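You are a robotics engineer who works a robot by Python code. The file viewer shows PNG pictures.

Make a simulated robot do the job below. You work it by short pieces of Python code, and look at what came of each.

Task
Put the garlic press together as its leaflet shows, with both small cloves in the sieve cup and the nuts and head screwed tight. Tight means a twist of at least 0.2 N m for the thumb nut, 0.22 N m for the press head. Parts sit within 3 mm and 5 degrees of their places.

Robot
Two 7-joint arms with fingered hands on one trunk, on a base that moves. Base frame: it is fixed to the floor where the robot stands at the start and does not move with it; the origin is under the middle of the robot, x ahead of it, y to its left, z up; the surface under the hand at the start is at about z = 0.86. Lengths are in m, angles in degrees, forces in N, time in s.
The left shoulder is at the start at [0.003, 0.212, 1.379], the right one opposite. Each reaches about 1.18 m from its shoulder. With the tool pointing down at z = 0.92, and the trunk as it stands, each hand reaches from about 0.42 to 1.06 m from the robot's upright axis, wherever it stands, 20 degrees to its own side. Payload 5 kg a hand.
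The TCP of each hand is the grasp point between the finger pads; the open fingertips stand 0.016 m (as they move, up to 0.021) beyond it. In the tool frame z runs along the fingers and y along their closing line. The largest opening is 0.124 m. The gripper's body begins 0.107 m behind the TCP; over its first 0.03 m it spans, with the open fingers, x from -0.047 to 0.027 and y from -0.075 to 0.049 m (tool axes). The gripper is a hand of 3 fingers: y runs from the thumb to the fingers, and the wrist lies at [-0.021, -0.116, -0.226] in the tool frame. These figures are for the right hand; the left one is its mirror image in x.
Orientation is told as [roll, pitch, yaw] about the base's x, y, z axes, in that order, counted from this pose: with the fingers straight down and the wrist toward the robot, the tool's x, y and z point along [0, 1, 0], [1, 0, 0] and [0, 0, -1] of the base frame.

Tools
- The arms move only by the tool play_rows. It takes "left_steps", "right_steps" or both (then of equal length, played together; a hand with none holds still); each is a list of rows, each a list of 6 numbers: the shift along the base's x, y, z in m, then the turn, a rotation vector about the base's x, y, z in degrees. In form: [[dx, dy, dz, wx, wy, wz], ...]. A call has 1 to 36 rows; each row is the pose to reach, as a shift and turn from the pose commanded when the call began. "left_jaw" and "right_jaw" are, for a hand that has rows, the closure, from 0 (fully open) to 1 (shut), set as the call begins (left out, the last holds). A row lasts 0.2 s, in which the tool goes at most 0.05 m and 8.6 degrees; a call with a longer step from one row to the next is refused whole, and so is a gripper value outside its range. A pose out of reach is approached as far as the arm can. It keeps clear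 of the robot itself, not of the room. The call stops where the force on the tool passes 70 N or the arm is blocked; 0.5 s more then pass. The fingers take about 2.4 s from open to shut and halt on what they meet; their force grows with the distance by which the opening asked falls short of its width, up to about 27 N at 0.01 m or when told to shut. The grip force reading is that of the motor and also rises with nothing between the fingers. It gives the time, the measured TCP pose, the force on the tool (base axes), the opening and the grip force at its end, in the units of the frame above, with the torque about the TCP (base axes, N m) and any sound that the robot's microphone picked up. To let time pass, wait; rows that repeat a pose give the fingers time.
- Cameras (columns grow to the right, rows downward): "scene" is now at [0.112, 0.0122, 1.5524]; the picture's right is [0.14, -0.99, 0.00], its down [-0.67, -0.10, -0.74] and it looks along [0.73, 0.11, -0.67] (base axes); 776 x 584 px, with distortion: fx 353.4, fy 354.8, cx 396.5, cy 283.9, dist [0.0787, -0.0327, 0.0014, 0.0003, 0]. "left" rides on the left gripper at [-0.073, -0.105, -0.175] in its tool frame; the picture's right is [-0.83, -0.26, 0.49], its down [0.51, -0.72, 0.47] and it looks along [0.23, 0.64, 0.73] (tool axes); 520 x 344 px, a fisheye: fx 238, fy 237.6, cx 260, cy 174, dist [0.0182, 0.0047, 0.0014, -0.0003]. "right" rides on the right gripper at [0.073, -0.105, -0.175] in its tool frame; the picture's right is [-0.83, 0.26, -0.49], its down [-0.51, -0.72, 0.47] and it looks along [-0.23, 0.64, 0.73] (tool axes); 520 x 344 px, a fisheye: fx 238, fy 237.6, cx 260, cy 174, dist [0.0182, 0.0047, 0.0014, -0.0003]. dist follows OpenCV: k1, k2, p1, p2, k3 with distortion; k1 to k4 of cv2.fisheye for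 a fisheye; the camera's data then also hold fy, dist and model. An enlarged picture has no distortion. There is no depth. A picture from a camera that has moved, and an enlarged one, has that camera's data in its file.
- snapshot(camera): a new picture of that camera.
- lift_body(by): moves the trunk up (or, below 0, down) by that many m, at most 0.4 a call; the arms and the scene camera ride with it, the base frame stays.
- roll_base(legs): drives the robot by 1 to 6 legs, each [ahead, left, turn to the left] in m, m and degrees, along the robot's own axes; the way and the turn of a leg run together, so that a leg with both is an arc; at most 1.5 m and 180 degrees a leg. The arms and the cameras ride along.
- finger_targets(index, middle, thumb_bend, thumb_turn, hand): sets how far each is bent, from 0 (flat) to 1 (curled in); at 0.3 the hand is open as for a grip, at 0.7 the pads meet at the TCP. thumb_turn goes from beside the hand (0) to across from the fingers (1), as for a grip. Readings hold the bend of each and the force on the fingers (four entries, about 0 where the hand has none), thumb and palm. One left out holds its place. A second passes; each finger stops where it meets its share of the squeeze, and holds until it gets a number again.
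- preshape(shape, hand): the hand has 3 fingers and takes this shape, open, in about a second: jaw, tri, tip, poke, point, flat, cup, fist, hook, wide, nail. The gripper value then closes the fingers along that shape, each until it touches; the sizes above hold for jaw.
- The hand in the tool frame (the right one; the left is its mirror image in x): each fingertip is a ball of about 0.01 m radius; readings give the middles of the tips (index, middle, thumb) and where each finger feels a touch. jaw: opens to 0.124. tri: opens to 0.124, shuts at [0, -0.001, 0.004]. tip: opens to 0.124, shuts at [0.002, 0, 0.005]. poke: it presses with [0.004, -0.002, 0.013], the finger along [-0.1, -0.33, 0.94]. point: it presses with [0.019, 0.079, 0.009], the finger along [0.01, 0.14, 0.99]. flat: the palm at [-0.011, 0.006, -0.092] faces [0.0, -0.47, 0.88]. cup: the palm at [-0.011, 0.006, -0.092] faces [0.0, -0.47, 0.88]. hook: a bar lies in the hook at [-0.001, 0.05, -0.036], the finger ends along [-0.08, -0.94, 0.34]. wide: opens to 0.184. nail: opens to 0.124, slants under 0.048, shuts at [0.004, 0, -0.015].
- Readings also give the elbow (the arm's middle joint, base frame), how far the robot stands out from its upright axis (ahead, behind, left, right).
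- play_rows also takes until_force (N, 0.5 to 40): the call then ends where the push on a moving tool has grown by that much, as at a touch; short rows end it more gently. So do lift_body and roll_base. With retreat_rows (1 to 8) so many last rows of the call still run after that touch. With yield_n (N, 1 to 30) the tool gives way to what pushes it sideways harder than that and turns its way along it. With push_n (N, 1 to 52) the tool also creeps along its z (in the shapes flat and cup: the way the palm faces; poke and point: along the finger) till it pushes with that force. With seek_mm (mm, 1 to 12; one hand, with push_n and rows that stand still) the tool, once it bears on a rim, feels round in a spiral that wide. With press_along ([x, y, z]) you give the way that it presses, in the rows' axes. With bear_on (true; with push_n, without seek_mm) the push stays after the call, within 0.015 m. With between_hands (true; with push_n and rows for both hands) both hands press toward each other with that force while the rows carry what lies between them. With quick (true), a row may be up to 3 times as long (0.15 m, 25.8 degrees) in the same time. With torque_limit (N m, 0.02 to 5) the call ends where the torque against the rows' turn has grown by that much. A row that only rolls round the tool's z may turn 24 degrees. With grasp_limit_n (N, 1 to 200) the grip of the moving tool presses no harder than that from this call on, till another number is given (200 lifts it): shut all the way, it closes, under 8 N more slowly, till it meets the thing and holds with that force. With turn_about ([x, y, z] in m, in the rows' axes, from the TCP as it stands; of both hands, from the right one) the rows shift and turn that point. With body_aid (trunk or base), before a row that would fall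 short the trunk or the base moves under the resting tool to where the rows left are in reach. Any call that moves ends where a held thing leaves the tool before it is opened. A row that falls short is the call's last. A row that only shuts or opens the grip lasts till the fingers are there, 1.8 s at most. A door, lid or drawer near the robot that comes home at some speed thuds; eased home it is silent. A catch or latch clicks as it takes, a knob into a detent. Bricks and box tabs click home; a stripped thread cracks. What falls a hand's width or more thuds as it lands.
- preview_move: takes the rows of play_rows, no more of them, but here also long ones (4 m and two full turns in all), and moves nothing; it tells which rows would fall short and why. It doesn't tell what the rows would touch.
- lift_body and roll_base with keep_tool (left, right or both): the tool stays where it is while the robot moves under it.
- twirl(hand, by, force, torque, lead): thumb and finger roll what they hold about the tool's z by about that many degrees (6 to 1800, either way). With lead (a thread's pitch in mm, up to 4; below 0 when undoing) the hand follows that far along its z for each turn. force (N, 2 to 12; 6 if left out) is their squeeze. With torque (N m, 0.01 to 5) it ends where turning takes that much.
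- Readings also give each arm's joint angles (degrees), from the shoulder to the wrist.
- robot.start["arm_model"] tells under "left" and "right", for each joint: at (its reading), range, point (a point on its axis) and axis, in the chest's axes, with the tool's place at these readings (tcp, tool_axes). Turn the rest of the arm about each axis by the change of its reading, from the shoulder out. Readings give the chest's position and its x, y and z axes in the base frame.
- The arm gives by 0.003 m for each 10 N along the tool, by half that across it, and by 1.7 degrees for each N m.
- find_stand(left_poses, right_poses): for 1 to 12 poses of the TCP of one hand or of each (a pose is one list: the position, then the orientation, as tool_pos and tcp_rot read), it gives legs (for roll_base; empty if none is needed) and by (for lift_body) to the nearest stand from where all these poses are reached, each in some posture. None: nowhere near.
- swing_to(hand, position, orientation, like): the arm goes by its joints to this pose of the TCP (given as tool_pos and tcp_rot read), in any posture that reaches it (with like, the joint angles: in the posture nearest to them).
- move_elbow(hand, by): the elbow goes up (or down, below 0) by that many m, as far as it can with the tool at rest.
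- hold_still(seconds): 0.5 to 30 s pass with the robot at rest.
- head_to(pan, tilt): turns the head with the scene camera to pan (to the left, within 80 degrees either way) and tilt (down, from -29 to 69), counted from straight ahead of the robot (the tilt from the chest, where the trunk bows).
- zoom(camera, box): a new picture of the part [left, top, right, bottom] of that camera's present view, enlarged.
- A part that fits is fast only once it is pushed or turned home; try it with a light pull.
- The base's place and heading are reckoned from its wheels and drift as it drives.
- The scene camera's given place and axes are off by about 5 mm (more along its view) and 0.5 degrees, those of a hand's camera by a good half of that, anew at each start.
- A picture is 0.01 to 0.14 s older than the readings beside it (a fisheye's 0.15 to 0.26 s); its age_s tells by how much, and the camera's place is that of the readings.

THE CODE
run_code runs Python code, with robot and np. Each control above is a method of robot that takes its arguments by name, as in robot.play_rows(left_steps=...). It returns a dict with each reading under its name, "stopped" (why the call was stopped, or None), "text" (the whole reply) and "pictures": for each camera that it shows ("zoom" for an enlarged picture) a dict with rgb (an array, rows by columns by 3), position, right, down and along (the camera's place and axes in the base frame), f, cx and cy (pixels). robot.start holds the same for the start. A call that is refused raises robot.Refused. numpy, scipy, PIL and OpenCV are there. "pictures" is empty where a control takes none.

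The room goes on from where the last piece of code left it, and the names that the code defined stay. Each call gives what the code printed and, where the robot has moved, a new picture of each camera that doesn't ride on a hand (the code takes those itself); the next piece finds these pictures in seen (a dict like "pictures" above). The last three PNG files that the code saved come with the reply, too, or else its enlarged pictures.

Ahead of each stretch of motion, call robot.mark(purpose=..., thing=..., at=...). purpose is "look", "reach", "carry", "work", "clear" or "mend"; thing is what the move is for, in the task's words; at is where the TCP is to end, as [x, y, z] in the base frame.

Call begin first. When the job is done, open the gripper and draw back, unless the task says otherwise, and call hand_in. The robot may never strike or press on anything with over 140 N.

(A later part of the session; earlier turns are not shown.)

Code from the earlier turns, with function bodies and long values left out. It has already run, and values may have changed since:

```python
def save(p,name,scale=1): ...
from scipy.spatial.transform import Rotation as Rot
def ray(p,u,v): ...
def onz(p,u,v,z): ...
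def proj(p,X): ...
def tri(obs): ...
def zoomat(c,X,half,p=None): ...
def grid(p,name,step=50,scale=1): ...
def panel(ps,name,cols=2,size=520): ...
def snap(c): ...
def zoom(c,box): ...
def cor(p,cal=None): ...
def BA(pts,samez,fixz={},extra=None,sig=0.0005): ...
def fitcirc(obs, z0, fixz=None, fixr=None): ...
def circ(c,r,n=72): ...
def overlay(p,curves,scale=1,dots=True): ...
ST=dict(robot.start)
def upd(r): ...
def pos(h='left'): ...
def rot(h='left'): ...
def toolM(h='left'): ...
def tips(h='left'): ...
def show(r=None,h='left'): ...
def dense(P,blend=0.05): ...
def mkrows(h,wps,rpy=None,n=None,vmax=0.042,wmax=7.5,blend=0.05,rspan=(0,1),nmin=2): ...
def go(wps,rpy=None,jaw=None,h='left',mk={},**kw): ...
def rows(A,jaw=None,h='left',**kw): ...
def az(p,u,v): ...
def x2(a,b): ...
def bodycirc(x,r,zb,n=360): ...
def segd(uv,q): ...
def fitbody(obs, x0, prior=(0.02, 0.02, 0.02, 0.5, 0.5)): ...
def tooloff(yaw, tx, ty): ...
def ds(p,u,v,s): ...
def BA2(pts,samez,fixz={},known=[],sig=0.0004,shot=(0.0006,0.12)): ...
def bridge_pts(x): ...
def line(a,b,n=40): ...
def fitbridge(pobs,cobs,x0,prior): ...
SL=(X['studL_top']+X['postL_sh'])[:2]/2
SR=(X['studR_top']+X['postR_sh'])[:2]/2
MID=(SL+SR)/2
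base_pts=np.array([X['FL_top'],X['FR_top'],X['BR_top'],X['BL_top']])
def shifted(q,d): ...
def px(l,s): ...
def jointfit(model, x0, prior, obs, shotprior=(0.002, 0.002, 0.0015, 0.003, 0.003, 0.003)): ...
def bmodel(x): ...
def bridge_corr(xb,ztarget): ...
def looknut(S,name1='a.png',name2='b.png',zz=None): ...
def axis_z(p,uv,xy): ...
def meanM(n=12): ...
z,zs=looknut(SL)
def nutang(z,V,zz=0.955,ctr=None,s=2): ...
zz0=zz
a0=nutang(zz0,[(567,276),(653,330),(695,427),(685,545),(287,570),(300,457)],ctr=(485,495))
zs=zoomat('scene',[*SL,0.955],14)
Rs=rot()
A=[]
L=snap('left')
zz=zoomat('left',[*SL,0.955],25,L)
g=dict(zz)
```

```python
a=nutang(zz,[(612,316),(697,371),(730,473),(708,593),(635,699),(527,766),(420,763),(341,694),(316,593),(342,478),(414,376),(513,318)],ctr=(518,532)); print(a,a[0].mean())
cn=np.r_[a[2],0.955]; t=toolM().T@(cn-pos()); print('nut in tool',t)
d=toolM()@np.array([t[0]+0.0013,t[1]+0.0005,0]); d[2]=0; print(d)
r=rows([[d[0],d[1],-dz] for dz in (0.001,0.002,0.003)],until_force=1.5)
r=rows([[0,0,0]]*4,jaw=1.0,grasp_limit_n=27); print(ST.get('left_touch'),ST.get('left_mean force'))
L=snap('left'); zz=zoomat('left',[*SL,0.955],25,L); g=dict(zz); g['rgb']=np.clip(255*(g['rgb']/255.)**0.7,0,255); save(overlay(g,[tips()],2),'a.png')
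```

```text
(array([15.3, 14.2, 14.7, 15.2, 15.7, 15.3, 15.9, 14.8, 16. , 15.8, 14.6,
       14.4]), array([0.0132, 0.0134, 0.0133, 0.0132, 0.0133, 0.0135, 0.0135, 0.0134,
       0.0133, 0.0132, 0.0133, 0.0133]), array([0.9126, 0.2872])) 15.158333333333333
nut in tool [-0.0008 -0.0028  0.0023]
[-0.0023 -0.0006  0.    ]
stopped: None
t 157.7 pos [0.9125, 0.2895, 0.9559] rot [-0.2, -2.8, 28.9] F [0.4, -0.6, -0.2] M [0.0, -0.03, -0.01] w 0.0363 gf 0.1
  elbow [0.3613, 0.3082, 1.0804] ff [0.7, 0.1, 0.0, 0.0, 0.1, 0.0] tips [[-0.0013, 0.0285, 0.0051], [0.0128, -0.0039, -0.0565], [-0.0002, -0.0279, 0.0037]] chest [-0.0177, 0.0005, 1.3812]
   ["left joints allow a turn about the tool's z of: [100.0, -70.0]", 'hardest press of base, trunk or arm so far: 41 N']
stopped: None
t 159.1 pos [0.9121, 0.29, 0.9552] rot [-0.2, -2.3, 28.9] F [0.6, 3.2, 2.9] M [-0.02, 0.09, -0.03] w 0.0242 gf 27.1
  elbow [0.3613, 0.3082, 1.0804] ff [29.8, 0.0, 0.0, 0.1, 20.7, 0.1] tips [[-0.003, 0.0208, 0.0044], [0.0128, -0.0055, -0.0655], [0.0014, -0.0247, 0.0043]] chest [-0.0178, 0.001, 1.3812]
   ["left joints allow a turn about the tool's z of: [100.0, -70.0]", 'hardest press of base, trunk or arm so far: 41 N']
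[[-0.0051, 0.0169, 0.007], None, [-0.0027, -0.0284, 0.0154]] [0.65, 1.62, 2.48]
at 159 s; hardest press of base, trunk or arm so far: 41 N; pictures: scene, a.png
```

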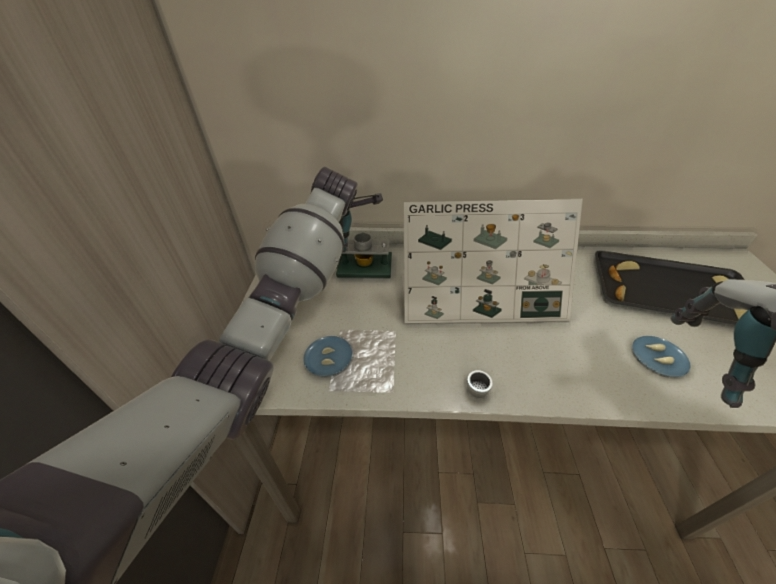

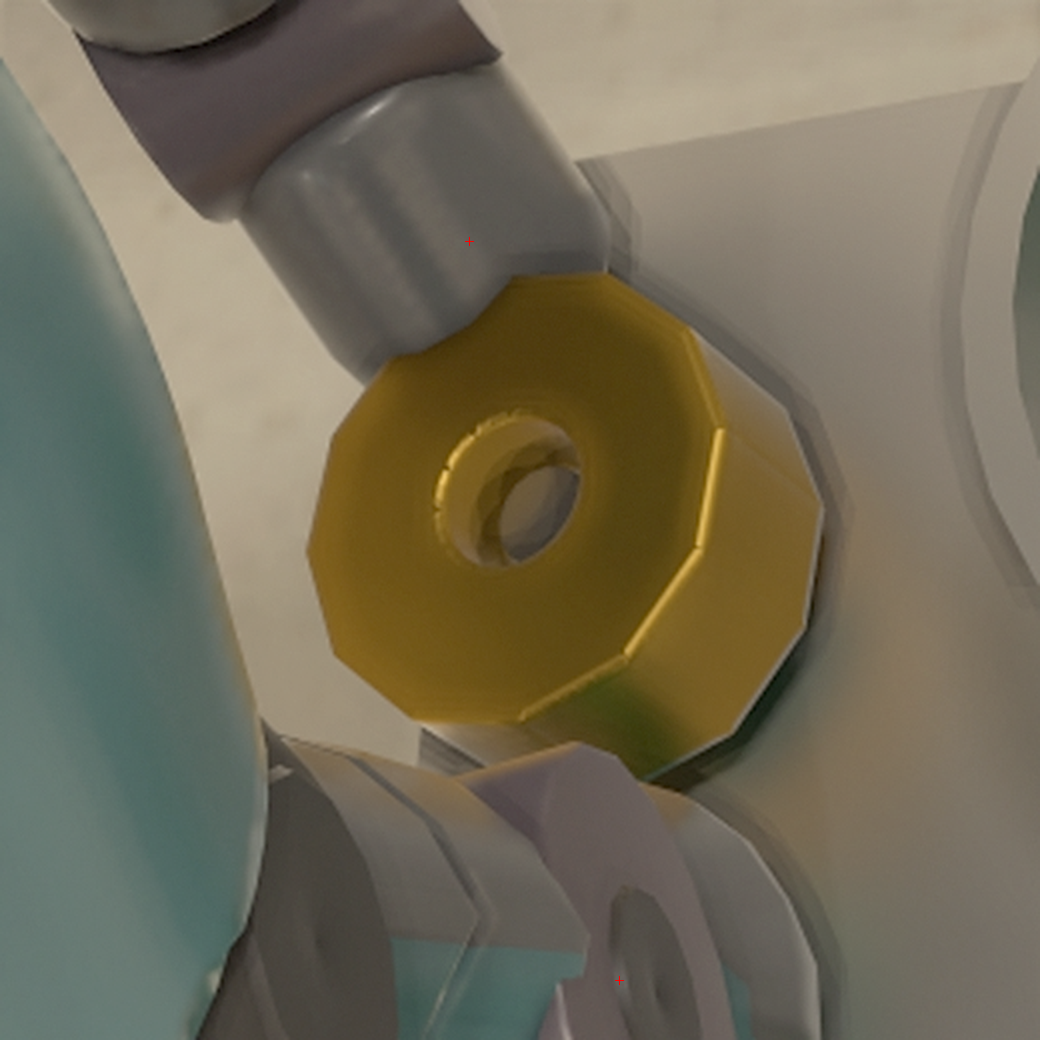

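```python
w=(Rot.from_euler('xyz',[0,-1.0,29],degrees=True)*Rot.from_euler('xyz',[-0.2,-2.8,29],degrees=True).inv()).as_rotvec(degrees=True)
r=rows([[0,0,0.0005,*(w*0.3)],[0.0005,0,0.0012,*(w*0.7)],[0.0008,0,0.0016,*w]],jaw=0.73)
r=rows([[0,0,0]]*4,jaw=1.0,grasp_limit_n=27); print(ST.get('left_touch'),ST.get('left_mean force'))
L=snap('left'); zz=zoomat('left',[*SL,0.955],25,L); g=dict(zz); g['rgb']=np.clip(255*(g['rgb']/255.)**0.7,0,255); save(overlay(g,[tips()],2),'a.png')
```

```text
stopped: None
t 161.1 pos [0.9113, 0.2889, 0.956] rot [0.2, -0.9, 29.2] F [0.4, -0.4, -1.1] M [-0.01, 0.0, 0.0] w 0.0366 gf 0.0
  elbow [0.3666, 0.3078, 1.083] ff [0.0, 0.1, 0.1, 0.0, 0.0, 0.0] tips [[-0.001, 0.0259, 0.0041], [0.0128, -0.0036, -0.0693], [0.0023, -0.0303, 0.0038]] chest [-0.0176, 0.0006, 1.3812]
   ["left joints allow a turn about the tool's z of: [90.0, -60.0]", 'hardest press of base, trunk or arm so far: 41 N']
stopped: None
t 162.9 pos [0.9117, 0.2902, 0.956] rot [0.2, -0.7, 29.1] F [0.7, 3.3, -0.1] M [-0.07, 0.13, -0.04] w 0.0226 gf 26.6
  elbow [0.3696, 0.3047, 1.0828] ff [25.7, 0.0, 0.0, 0.1, 20.9, 0.0] tips [[-0.0022, 0.0206, 0.0048], [0.0119, -0.0041, -0.0699], [0.0022, -0.0239, 0.0034]] chest [-0.0175, 0.0011, 1.3812]
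   ["left joints allow a turn about the tool's z of: [90.0, -60.0]", 'hardest press of base, trunk or arm so far: 41 N']
[[-0.0035, 0.0162, 0.0064], None, [-0.0029, -0.0288, 0.0162]] [-0.16, 1.45, 0.32]
at 163 s; hardest press of base, trunk or arm so far: 41 N; pictures: scene, a.png
```

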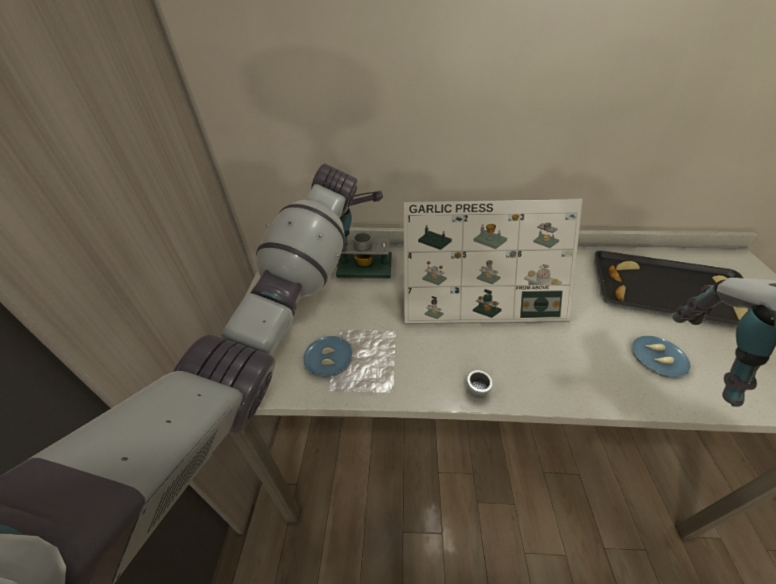

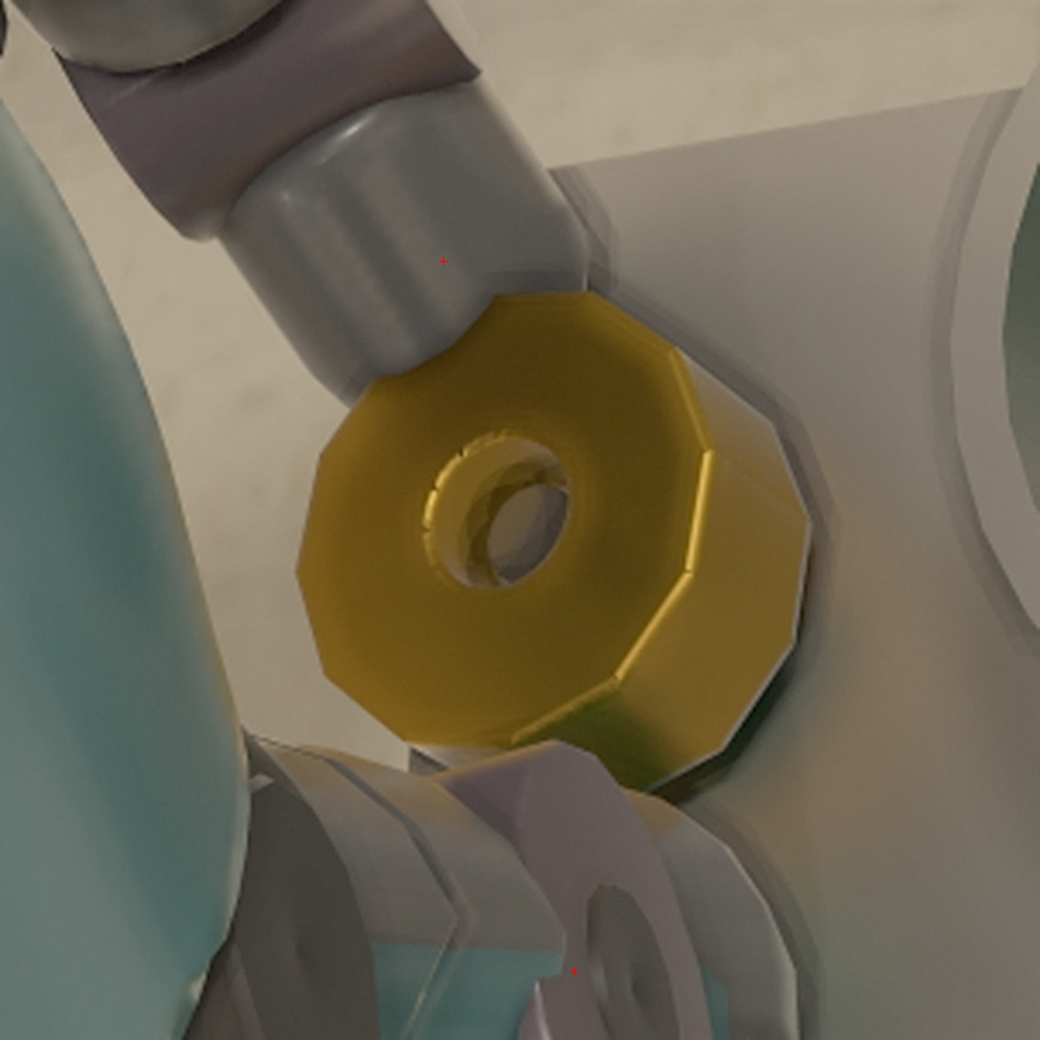

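```python
w=(Rot.from_euler('xyz',[0,0,29],degrees=True)*Rot.from_euler('xyz',[0.2,-0.9,29.2],degrees=True).inv()).as_rotvec(degrees=True)
r=rows([[0,0,0.0008,*(w*0.3)],[0.001,0,0.0018,*(w*0.7)],[0.002,0.0005,0.0023,*w]],jaw=0.75)
if pos()[2]>0.9572:
    r=rows([[0,0,0]]*4,jaw=1.0,grasp_limit_n=27); print(ST.get('left_touch'),ST.get('left_mean force'))
L=snap('left'); zz=zoomat('left',[*SL,0.955],25,L); g=dict(zz); g['rgb']=np.clip(255*(g['rgb']/255.)**0.7,0,255); save(overlay(g,[tips()],2),'a.png')
```

```text
stopped: None
t 164.1 pos [0.9143, 0.2887, 0.9581] rot [-0.3, -0.4, 29.2] F [-0.1, 0.9, -0.8] M [-0.02, 0.01, 0.01] w 0.0309 gf 0.1
  elbow [0.3724, 0.3025, 1.0861] ff [0.0, 0.0, 0.0, 0.0, 0.1, 0.1] tips [[-0.0006, 0.0242, 0.0053], [0.0122, -0.0032, -0.0679], [0.0021, -0.0284, 0.004]] chest [-0.0176, 0.0007, 1.3812]
   ["left joints allow a turn about the tool's z of: [90.0, -60.0]", 'hardest press of base, trunk or arm so far: 41 N']
stopped: None
t 165.7 pos [0.9144, 0.2872, 0.9575] rot [-0.3, -0.4, 29.0] F [0.1, -0.7, -0.4] M [0.03, -0.05, -0.07] w 0.0219 gf 27.0
  elbow [0.3724, 0.3025, 1.0861] ff [24.3, 0.0, 0.0, 0.1, 23.9, 0.1] tips [[-0.0016, 0.0205, 0.0049], [0.0122, -0.0032, -0.0679], [0.0005, -0.02, 0.0025]] chest [-0.0173, 0.0007, 1.3812]
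   ["left joints allow a turn about the tool's z of: [90.0, -60.0]", 'hardest press of base, trunk or arm so far: 41 N']
[[-0.0009, 0.0141, 0.0054], None, [-0.0011, -0.0119, 0.0036]] [-0.2, 0.31, 0.09]
at 166 s; hardest press of base, trunk or arm so far: 41 N; pictures: scene, a.png
```

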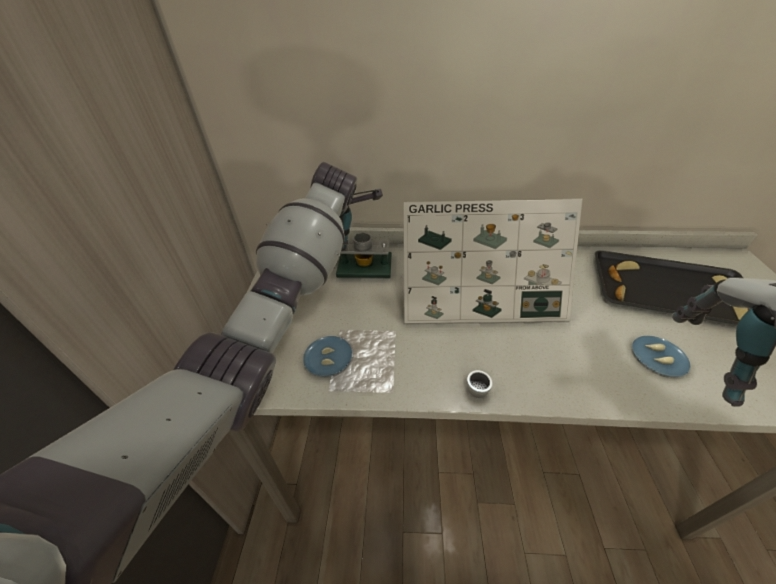

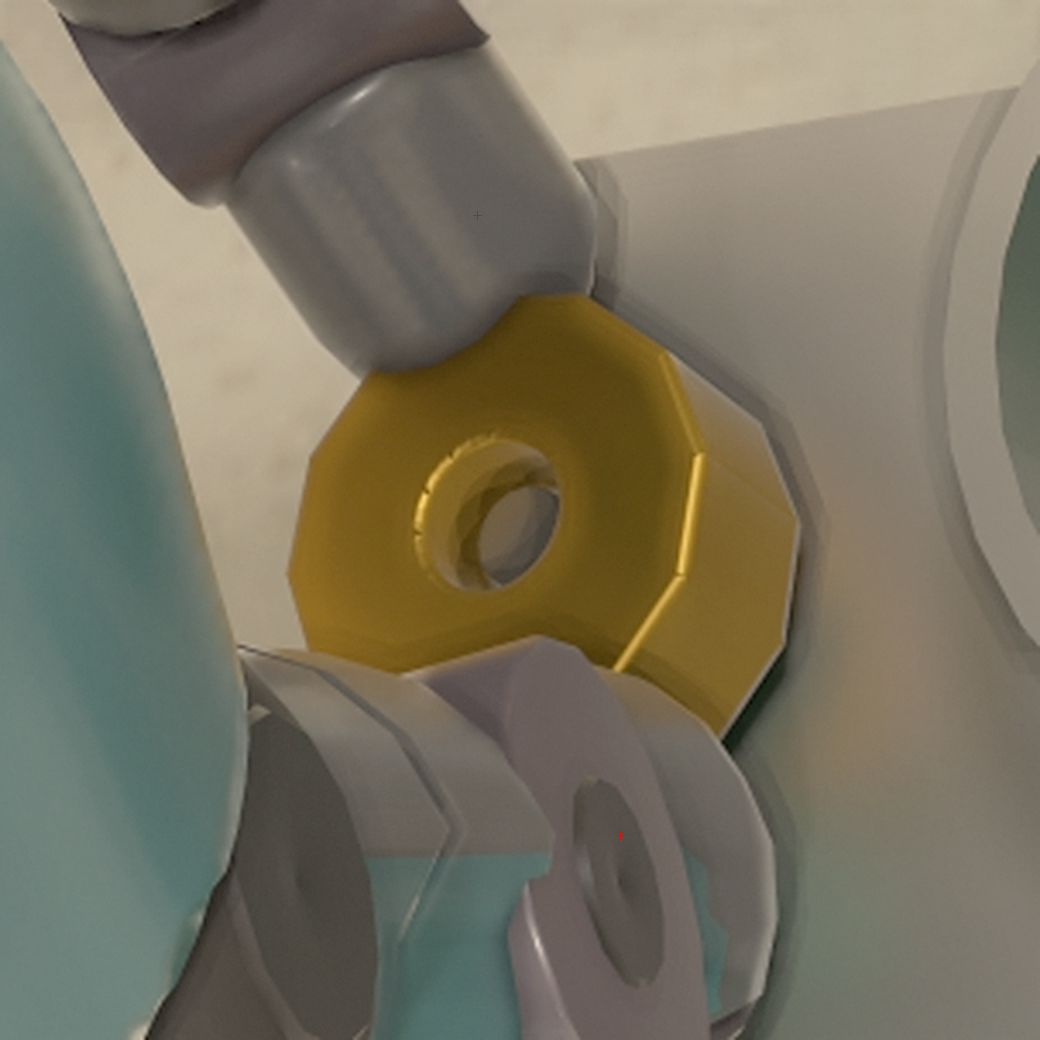

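```python
robot.mark(purpose='work',thing='thumb nut',at=pos().tolist())
ta=toolM()@np.array([-0.001,0.001,0])
r=rows([[0,0,0,0,0,-3*k] for k in range(1,9)],turn_about=ta.tolist(),torque_limit=0.34,push_n=2)
print(ST.get('left_touch'))
L=snap('left'); zz=zoomat('left',[*SL,0.955],25,L); g=dict(zz); g['rgb']=np.clip(255*(g['rgb']/255.)**0.7,0,255); save(overlay(g,[tips()],2),'a.png')
```

```text
stopped: None
t 167.9 pos [0.9121, 0.2809, 0.9573] rot [-0.1, -0.1, 4.8] F [-3.7, -11.8, -1.1] M [0.03, -0.02, 0.0] w 0.0161 gf 26.6
  elbow [0.3663, 0.3337, 1.0905] ff [0.0, 0.1, 0.0, 0.0, 0.1, 0.0] tips [[-0.0065, 0.0013, -0.0013], [0.0122, -0.0034, -0.0703], [0.003, -0.0103, -0.0004]] chest [-0.0174, -0.0018, 1.382]
   ["left joints allow a turn about the tool's z of: [60.0, -90.0]", 'hardest press of base, trunk or arm so far: 41 N']
[[-0.0009, 0.0141, 0.0054], None, [-0.0011, -0.0119, 0.0036]]
at 168 s; hardest press of base, trunk or arm so far: 41 N; pictures: scene, a.png
```

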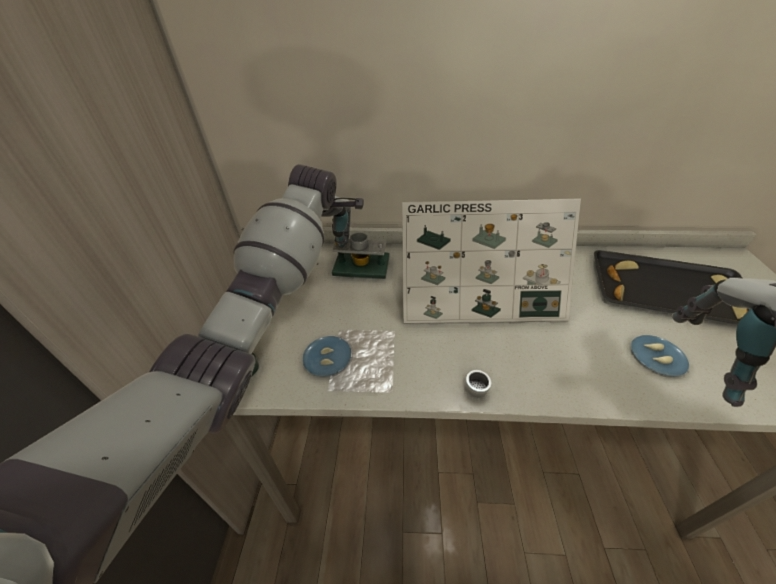

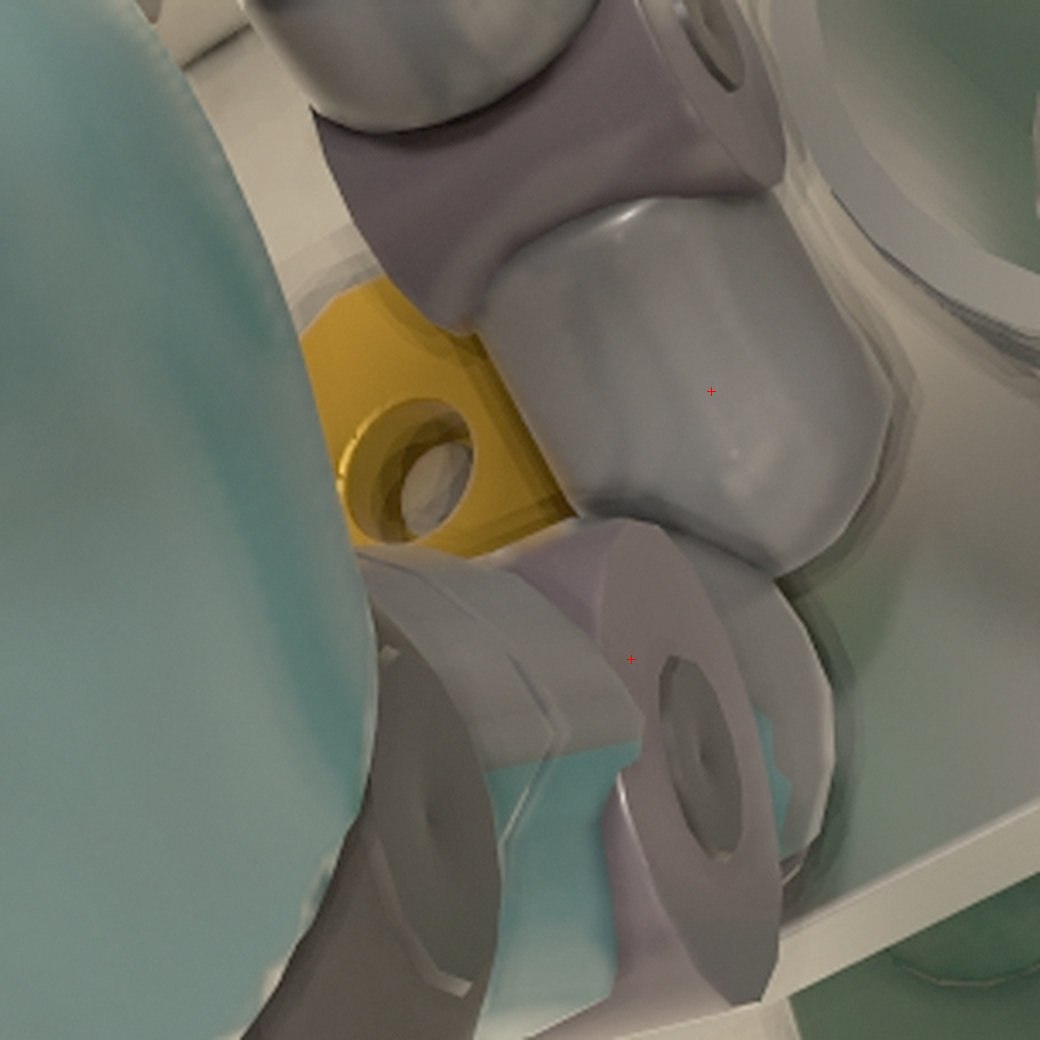

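```python
print(r['text'][:900])
zs=zoomat('scene',[*MID,0.93],33); g=dict(zs); g['rgb']=np.clip(255*(g['rgb']/255.)**0.75,0,255)
save(overlay(g,[circ([*SL,0.955],0.0134,40),circ([*SR,0.9505],0.004,20),base_pts],1.5),'a.png')
L=snap('left'); z=zoomat('left',[*MID,0.94],85,L); save(z,'b.png',2)
```

```text
time: 167.9
left_tool_pos: [0.9121, 0.2809, 0.9573]
left_tcp_rot: [-0.1, -0.1, 4.8]
left_contact_force: [-3.7, -11.8, -1.1]
left_moment: [0.03, -0.02, 0.0]
left_grip_width: 0.0161
left_grasp_force: 26.6
left_shape: tip
left_bend: [0.73, 1.0, 0.66, 1.0]
left_finger forces: [0.0, 0.1, 0.0, 0.0, 0.1, 0.0]
left_fingertips: [[-0.0065, 0.0013, -0.0013], [0.0122, -0.0034, -0.0703], [0.003, -0.0103, -0.0004]]
left_joint angles: [53.5, 16.1, -16.3, 63.3, 16.3, -70.0, 12.2]
left_elbow: [0.3663, 0.3337, 1.0905]
right_tool_pos: [0.5189, -0.4045, 1.1009]
right_tcp_rot: [0.3, -1.1, -0.1]
right_contact_force: [-0.5, 0.1, 0.3]
right_moment: [0.02, -0.01, -0.02]
right_grip_width: 0.1237
right_grasp_force: 0.0
right_shape: jaw
right_bend: [0.3, 0.3, 0.3, 0.97]
right_finger forces: [0.0, 0.0, 0.1, 0.1, 0.0, 0.0]
right_fingertips: [[0.009, 0.071, 0.0039], [-0.0162, 0.0723, 0.0057], [0.0002, -0.0717, 0.0022]
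at 168 s; hardest press of base, trunk or arm so far: 41 N; pictures: a.png, b.png
```

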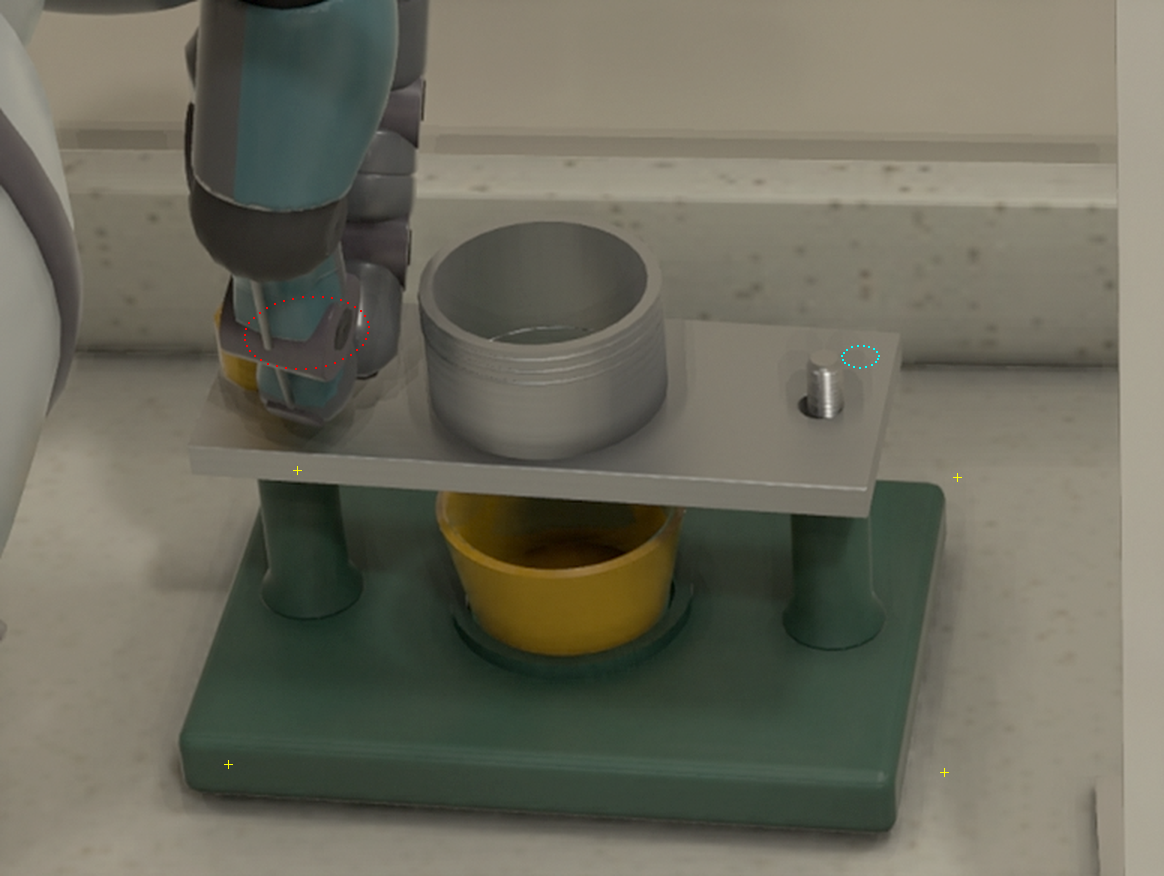

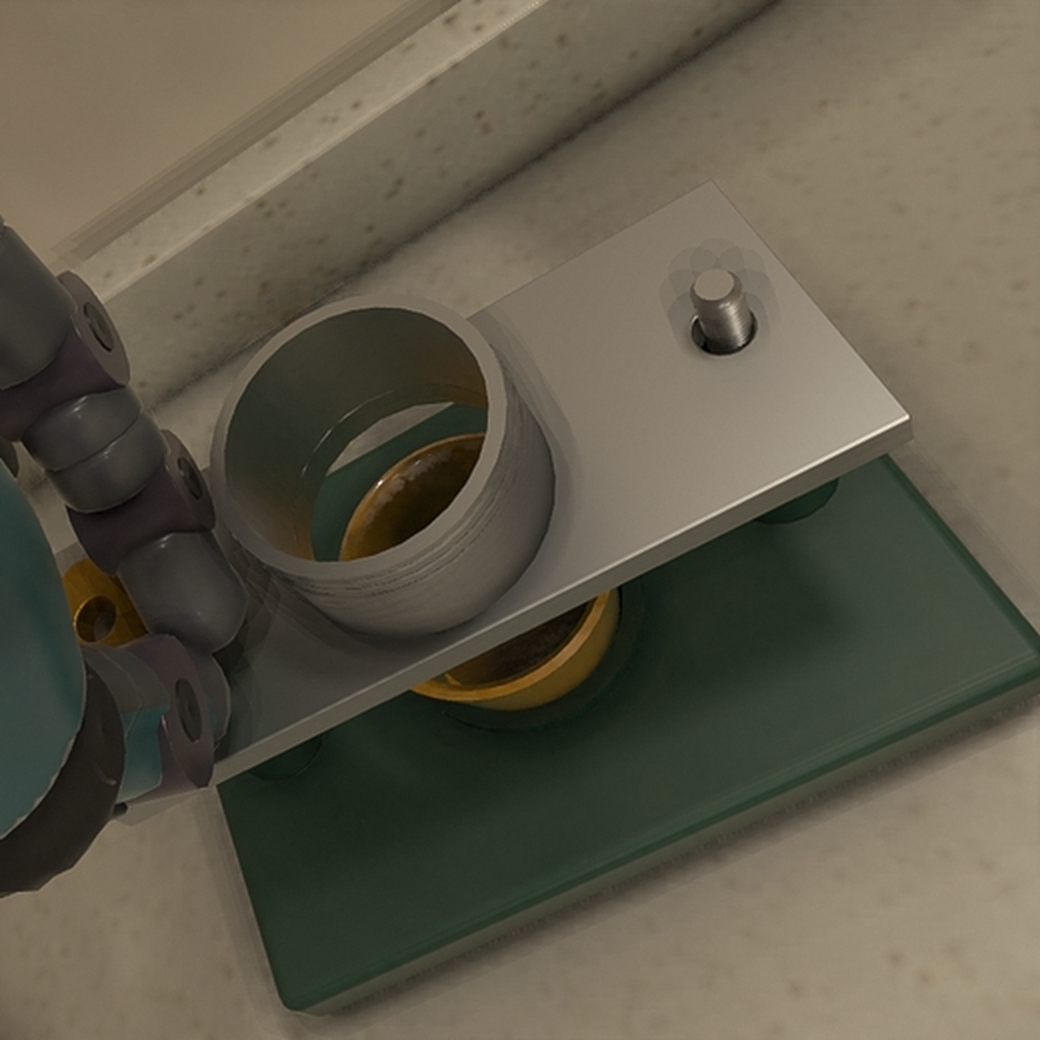

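```python
robot.mark(purpose='mend',thing='thumb nut',at=[0.917,0.295,0.9575])
r=rows([[0,-0.0005,0.004],[0,0,0.014],[0.002,0.005,0.028,0,0,4],[0.004,0.011,0.036,0,0,9],[0.005,0.013,0.039,0,0,12]],jaw=0.95,grasp_limit_n=8)
r=upd(robot.preshape(shape='tri',hand='left')); show(r); print(ST['left_bend'])
L=snap('left'); z=zoomat('left',[0.92,0.26,0.95],70,L); g=dict(z); g['rgb']=np.clip(255*(g['rgb']/255.)**0.8,0,255); save(g,'a.png',2)
zs=zoomat('scene',[*MID,0.93],33); g=dict(zs); g['rgb']=np.clip(255*(g['rgb']/255.)**0.75,0,255); save(g,'b.png',1.5)
```

```text
stopped: stopped in row 3 (left hand): the held thing left the tool; the commanded pose is now the measured one
t 168.9 pos [0.9143, 0.2865, 0.9693] rot [-0.4, -0.5, 4.6] F [4.3, 1.8, 11.1] M [0.05, -0.15, 0.02] w 0.0075 gf 13.0
  elbow [0.3682, 0.3349, 1.0922] ff [18.0, 0.0, 0.0, 0.1, 0.0, 0.1] tips [[-0.0045, 0.0079, 0.0017], [0.0124, -0.0036, -0.0659], [0.0013, -0.0076, 0.0019]] chest [-0.0209, 0.0011, 1.3823]
   ["left joints allow a turn about the tool's z of: [70.0, -90.0]", 'hardest press of base, trunk or arm so far: 41 N', 'stopped in row 3 (left hand): the held thing left the tool; the commanded pose is now the measured one']
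stopped: None
t 169.8 pos [0.9137, 0.2859, 0.957] rot [-0.2, 0.1, 4.6] F [-0.3, 0.4, -1.0] M [-0.01, 0.0, 0.0] w 0.1126 gf 0.1
  elbow [0.3655, 0.3371, 1.0884] ff [0.1, 0.1, 0.1, 0.0, 0.0, 0.1] tips [[-0.0114, 0.0665, 0.0051], [0.0131, 0.06, 0.005], [0.0003, -0.0707, 0.0033]] chest [-0.0154, 0.0007, 1.3814]
   ['hardest press of base, trunk or arm so far: 41 N']
[0.32, 0.38, 0.32, 0.99]
at 170 s; hardest press of base, trunk or arm so far: 41 N; pictures: scene, a.png, b.png
```

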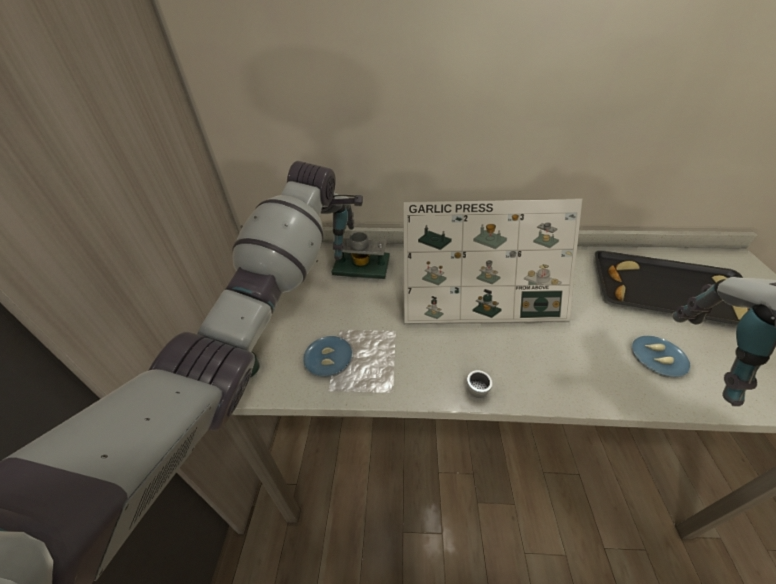

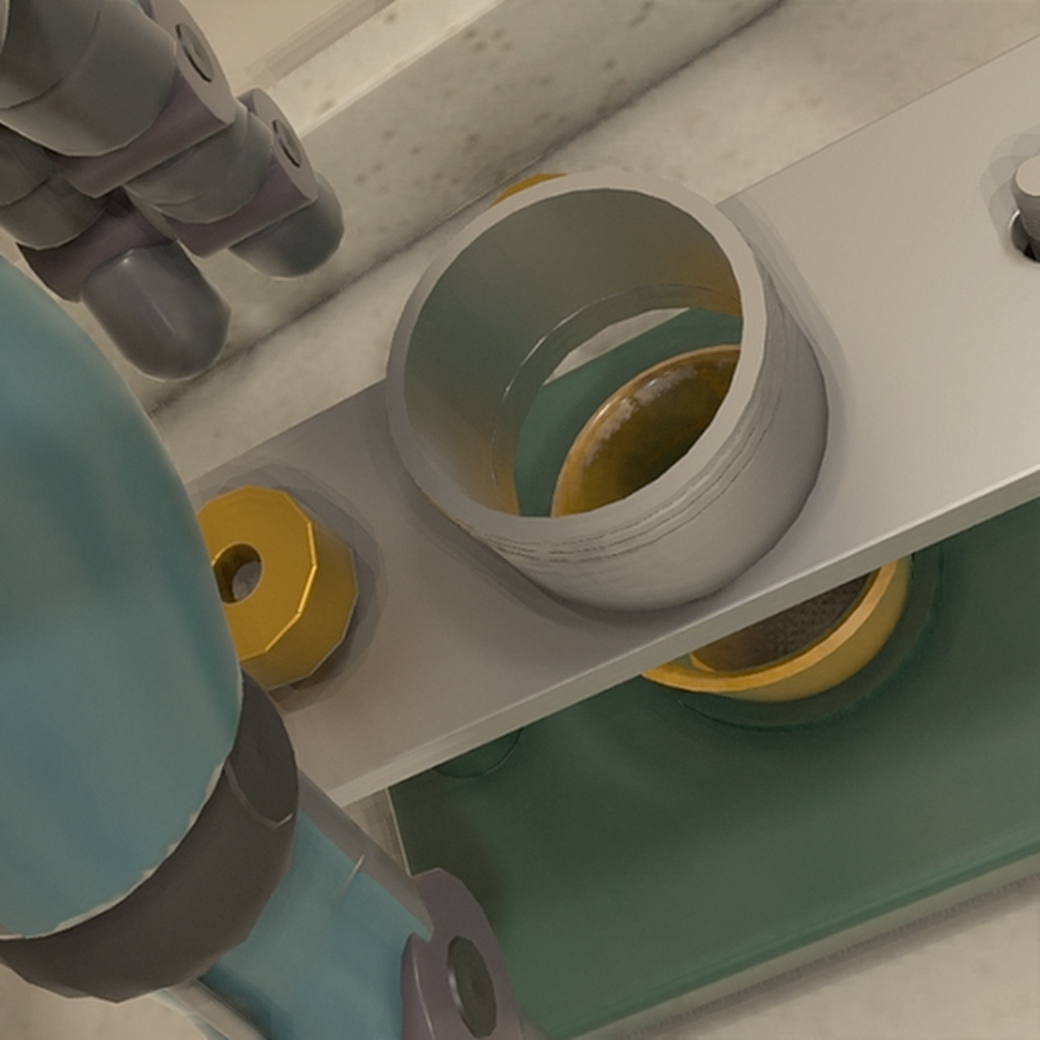

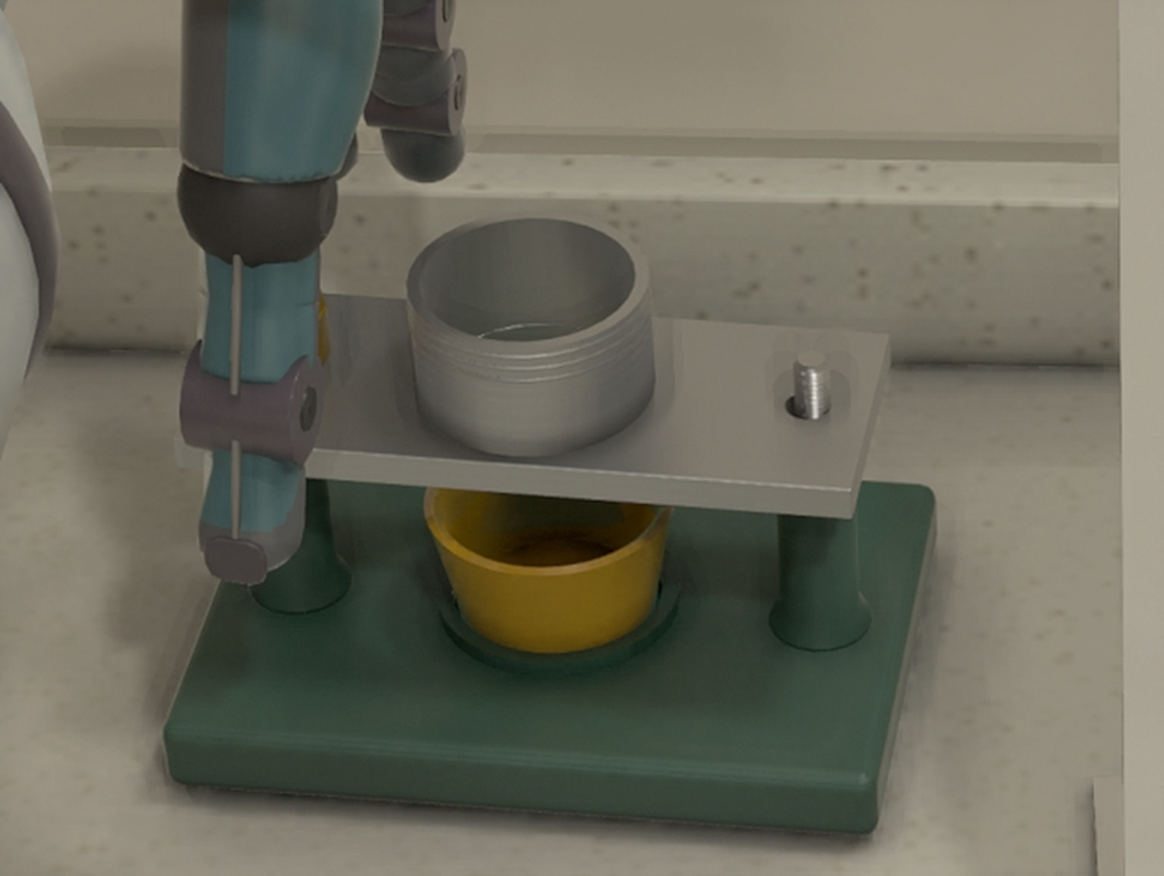

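```python
b=fitcirc([(z,px([(386,375),(410,280),(480,205),(580,171),(680,185),(745,240),(768,320),(745,420),(670,500),(560,538),(470,525),(410,460)],2))],0.968,fixz=0.968,fixr=0.0262); print(b)
a=nutang(z,[(278,490),(309,520),(315,566),(299,616),(265,651),(239,488)],ctr=(236,573)); print(a)
print('scene: studR',onz(cor(zs),*px((811,358),1.5),0.9505),'barrel',fitcirc([(zs,px([(407,290),(440,238),(530,210),(620,232),(650,278),(620,325),(530,348),(440,333)],1.5))],0.968,fixz=0.968,fixr=0.0262))
print('base corners',onz(cor(zs),*px((165,727),1.5),0.8766),onz(cor(zs),*px((873,779),1.5),0.8766),onz(cor(zs),*px((932,487),1.5),0.8766))
```

```text
(array([0.9248, 0.2407, 0.968 , 0.0262]), 0.0005731402307467109)
(array([16.3, 11.9, 10.4,  9. , 10. , 17.1]), array([0.0133, 0.0133, 0.0132, 0.0135, 0.0134, 0.0133]), array([0.9226, 0.3003]))
scene: studR [0.9279 0.1781 0.9505] barrel (array([0.9238, 0.2385, 0.968 , 0.0262]), 0.0004172053298471623)
base corners [0.8708 0.3159 0.8766] [0.876  0.1572 0.8766] [0.9817 0.1612 0.8766]
at 170 s; hardest press of base, trunk or arm so far: 41 N; pictures: none, as the robot has not moved
```

```python
NL=a[2].copy(); g=NL-tooloff(27,0.0006,-0.002)
r=go([[pos()[0]+0.002,pos()[1]+0.004,0.966],[g[0],g[1],0.9655]],[0,0,27],jaw=0.68,mk=dict(n=8,blend=0.005))
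L=snap('left'); zz=zoomat('left',[*NL,0.957],30,L); g_=dict(zz); g_['rgb']=np.clip(255*(zz['rgb']/255.)**0.7,0,255); save(overlay(g_,[tips(),circ([*NL,0.955],0.0133,40)],2),'a.png')
```

```text
stopped: None
t 172.1 pos [0.9249, 0.2996, 0.9745] rot [-0.3, -0.2, 27.2] F [-0.3, -0.9, -0.5] M [0.0, -0.01, -0.02] w 0.039 gf 0.0
  elbow [0.3775, 0.3109, 1.1018] ff [0.0, 0.1, 0.0, 0.1, 0.0, 0.0] tips [[-0.0116, 0.0294, 0.0049], [0.0116, 0.0287, 0.0049], [0.0007, -0.0304, 0.004]] chest [-0.0176, 0.0, 1.3829]
   ["left joints allow a turn about the tool's z of: [80.0, -60.0]", 'hardest press of base, trunk or arm so far: 41 N']
at 172 s; hardest press of base, trunk or arm so far: 41 N; pictures: scene, a.png
```

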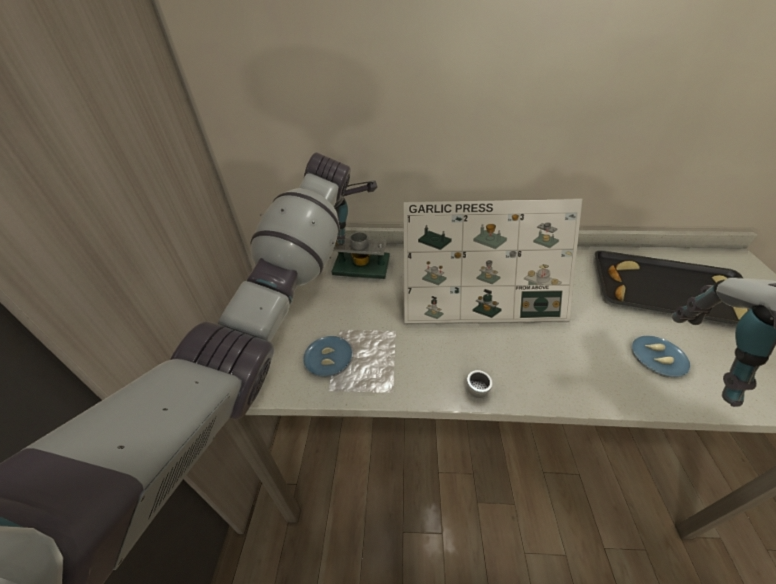

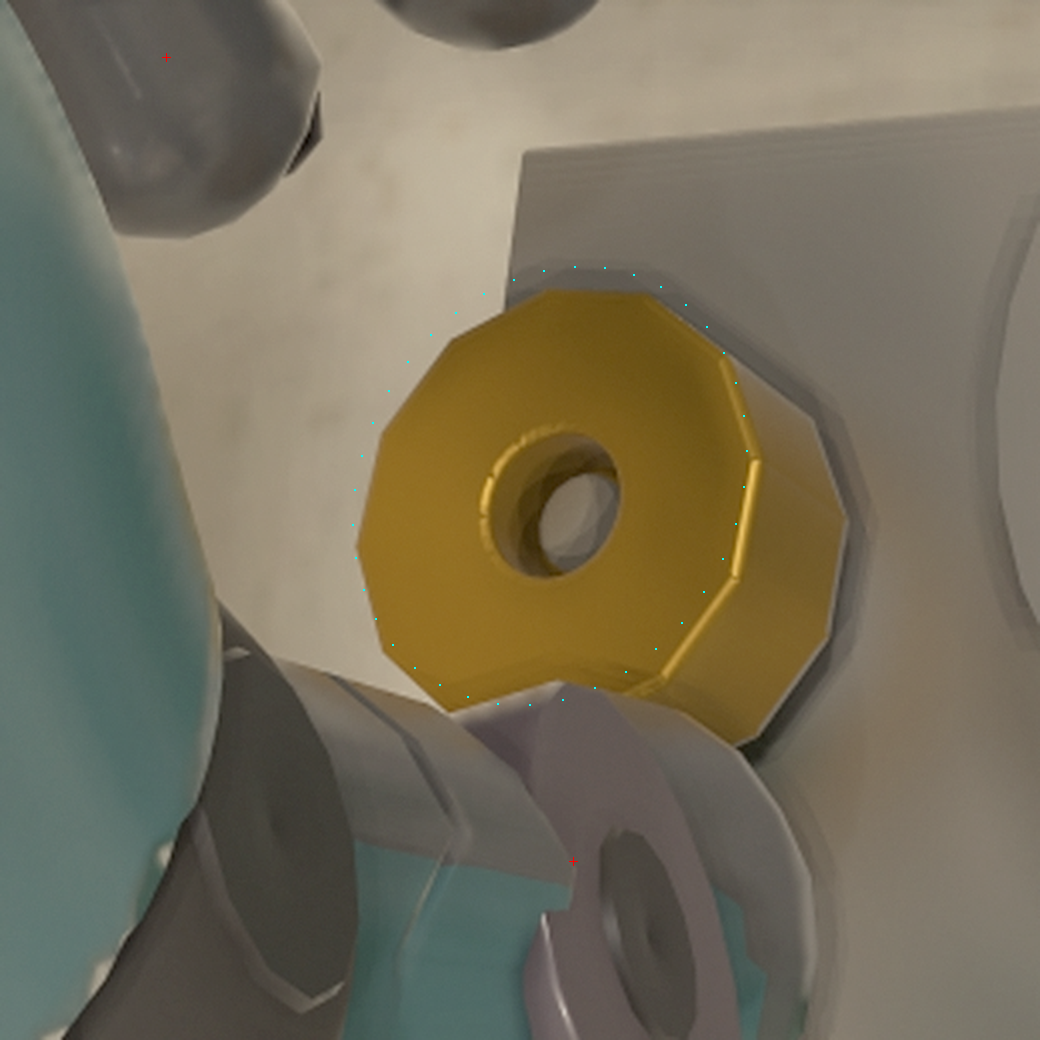

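```python
a=nutang(zz,[(549,290),(648,294),(724,357),(758,461),(737,578),(665,680),(449,712),(383,651),(356,548),(381,436),(450,341)],ctr=(554,503)); print(a,a[0].mean()); ang0=a[0].mean()
cn=np.r_[a[2],0.955]; t=toolM().T@(cn-pos()); print('nut in tool',t)
d=toolM()@np.array([t[0]-0.0004,t[1]-0.0005,0]); d[2]=0; print(d)
dz=pos()[2]-0.9578
r=rows([[d[0]*min(1,2*f),d[1]*min(1,2*f),-dz*f] for f in (0.25,0.55,0.8,0.95,1)],until_force=2)
if r['stopped'] is None and 0.9568<pos()[2]<0.9590:
    r=rows([[0,0,0]]*4,jaw=1.0,grasp_limit_n=27); print(r.get('left_touch'),r.get('left_mean force'))
L=snap('left'); zz=zoomat('left',[*NL,0.957],30,L); g_=dict(zz); g_['rgb']=np.clip(255*(zz['rgb']/255.)**0.7,0,255); save(overlay(g_,[tips()],2),'a.png')
```

```text
(array([10.3, 10.5, 10.6, 10.3, 10.8, 10.7,  7.6, 10.8, 11.5, 11.7, 11.2]), array([0.0135, 0.0136, 0.0134, 0.0134, 0.0134, 0.0136, 0.0134, 0.0136,
       0.0136, 0.0135, 0.0136]), array([0.9212, 0.2995])) 10.545454545454545
nut in tool [ 0.0017 -0.0034  0.0195]
[-0.004  -0.0007  0.    ]
stopped: None
t 173.4 pos [0.9209, 0.2982, 0.9552] rot [-0.3, -0.2, 27.1] F [0.4, 0.0, -0.1] M [0.03, 0.0, 0.04] w 0.0389 gf 0.0
  elbow [0.3751, 0.3104, 1.0933] ff [0.0, 0.0, 0.0, 0.0, 0.0, 0.0] tips [[-0.0116, 0.0294, 0.0049], [0.0116, 0.0287, 0.0049], [0.0007, -0.0304, 0.004]] chest [-0.0175, -0.0001, 1.3829]
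   ["left joints allow a turn about the tool's z of: [80.0, -60.0]", 'hardest press of base, trunk or arm so far: 41 N']
at 173 s; hardest press of base, trunk or arm so far: 41 N; pictures: scene, a.png
```

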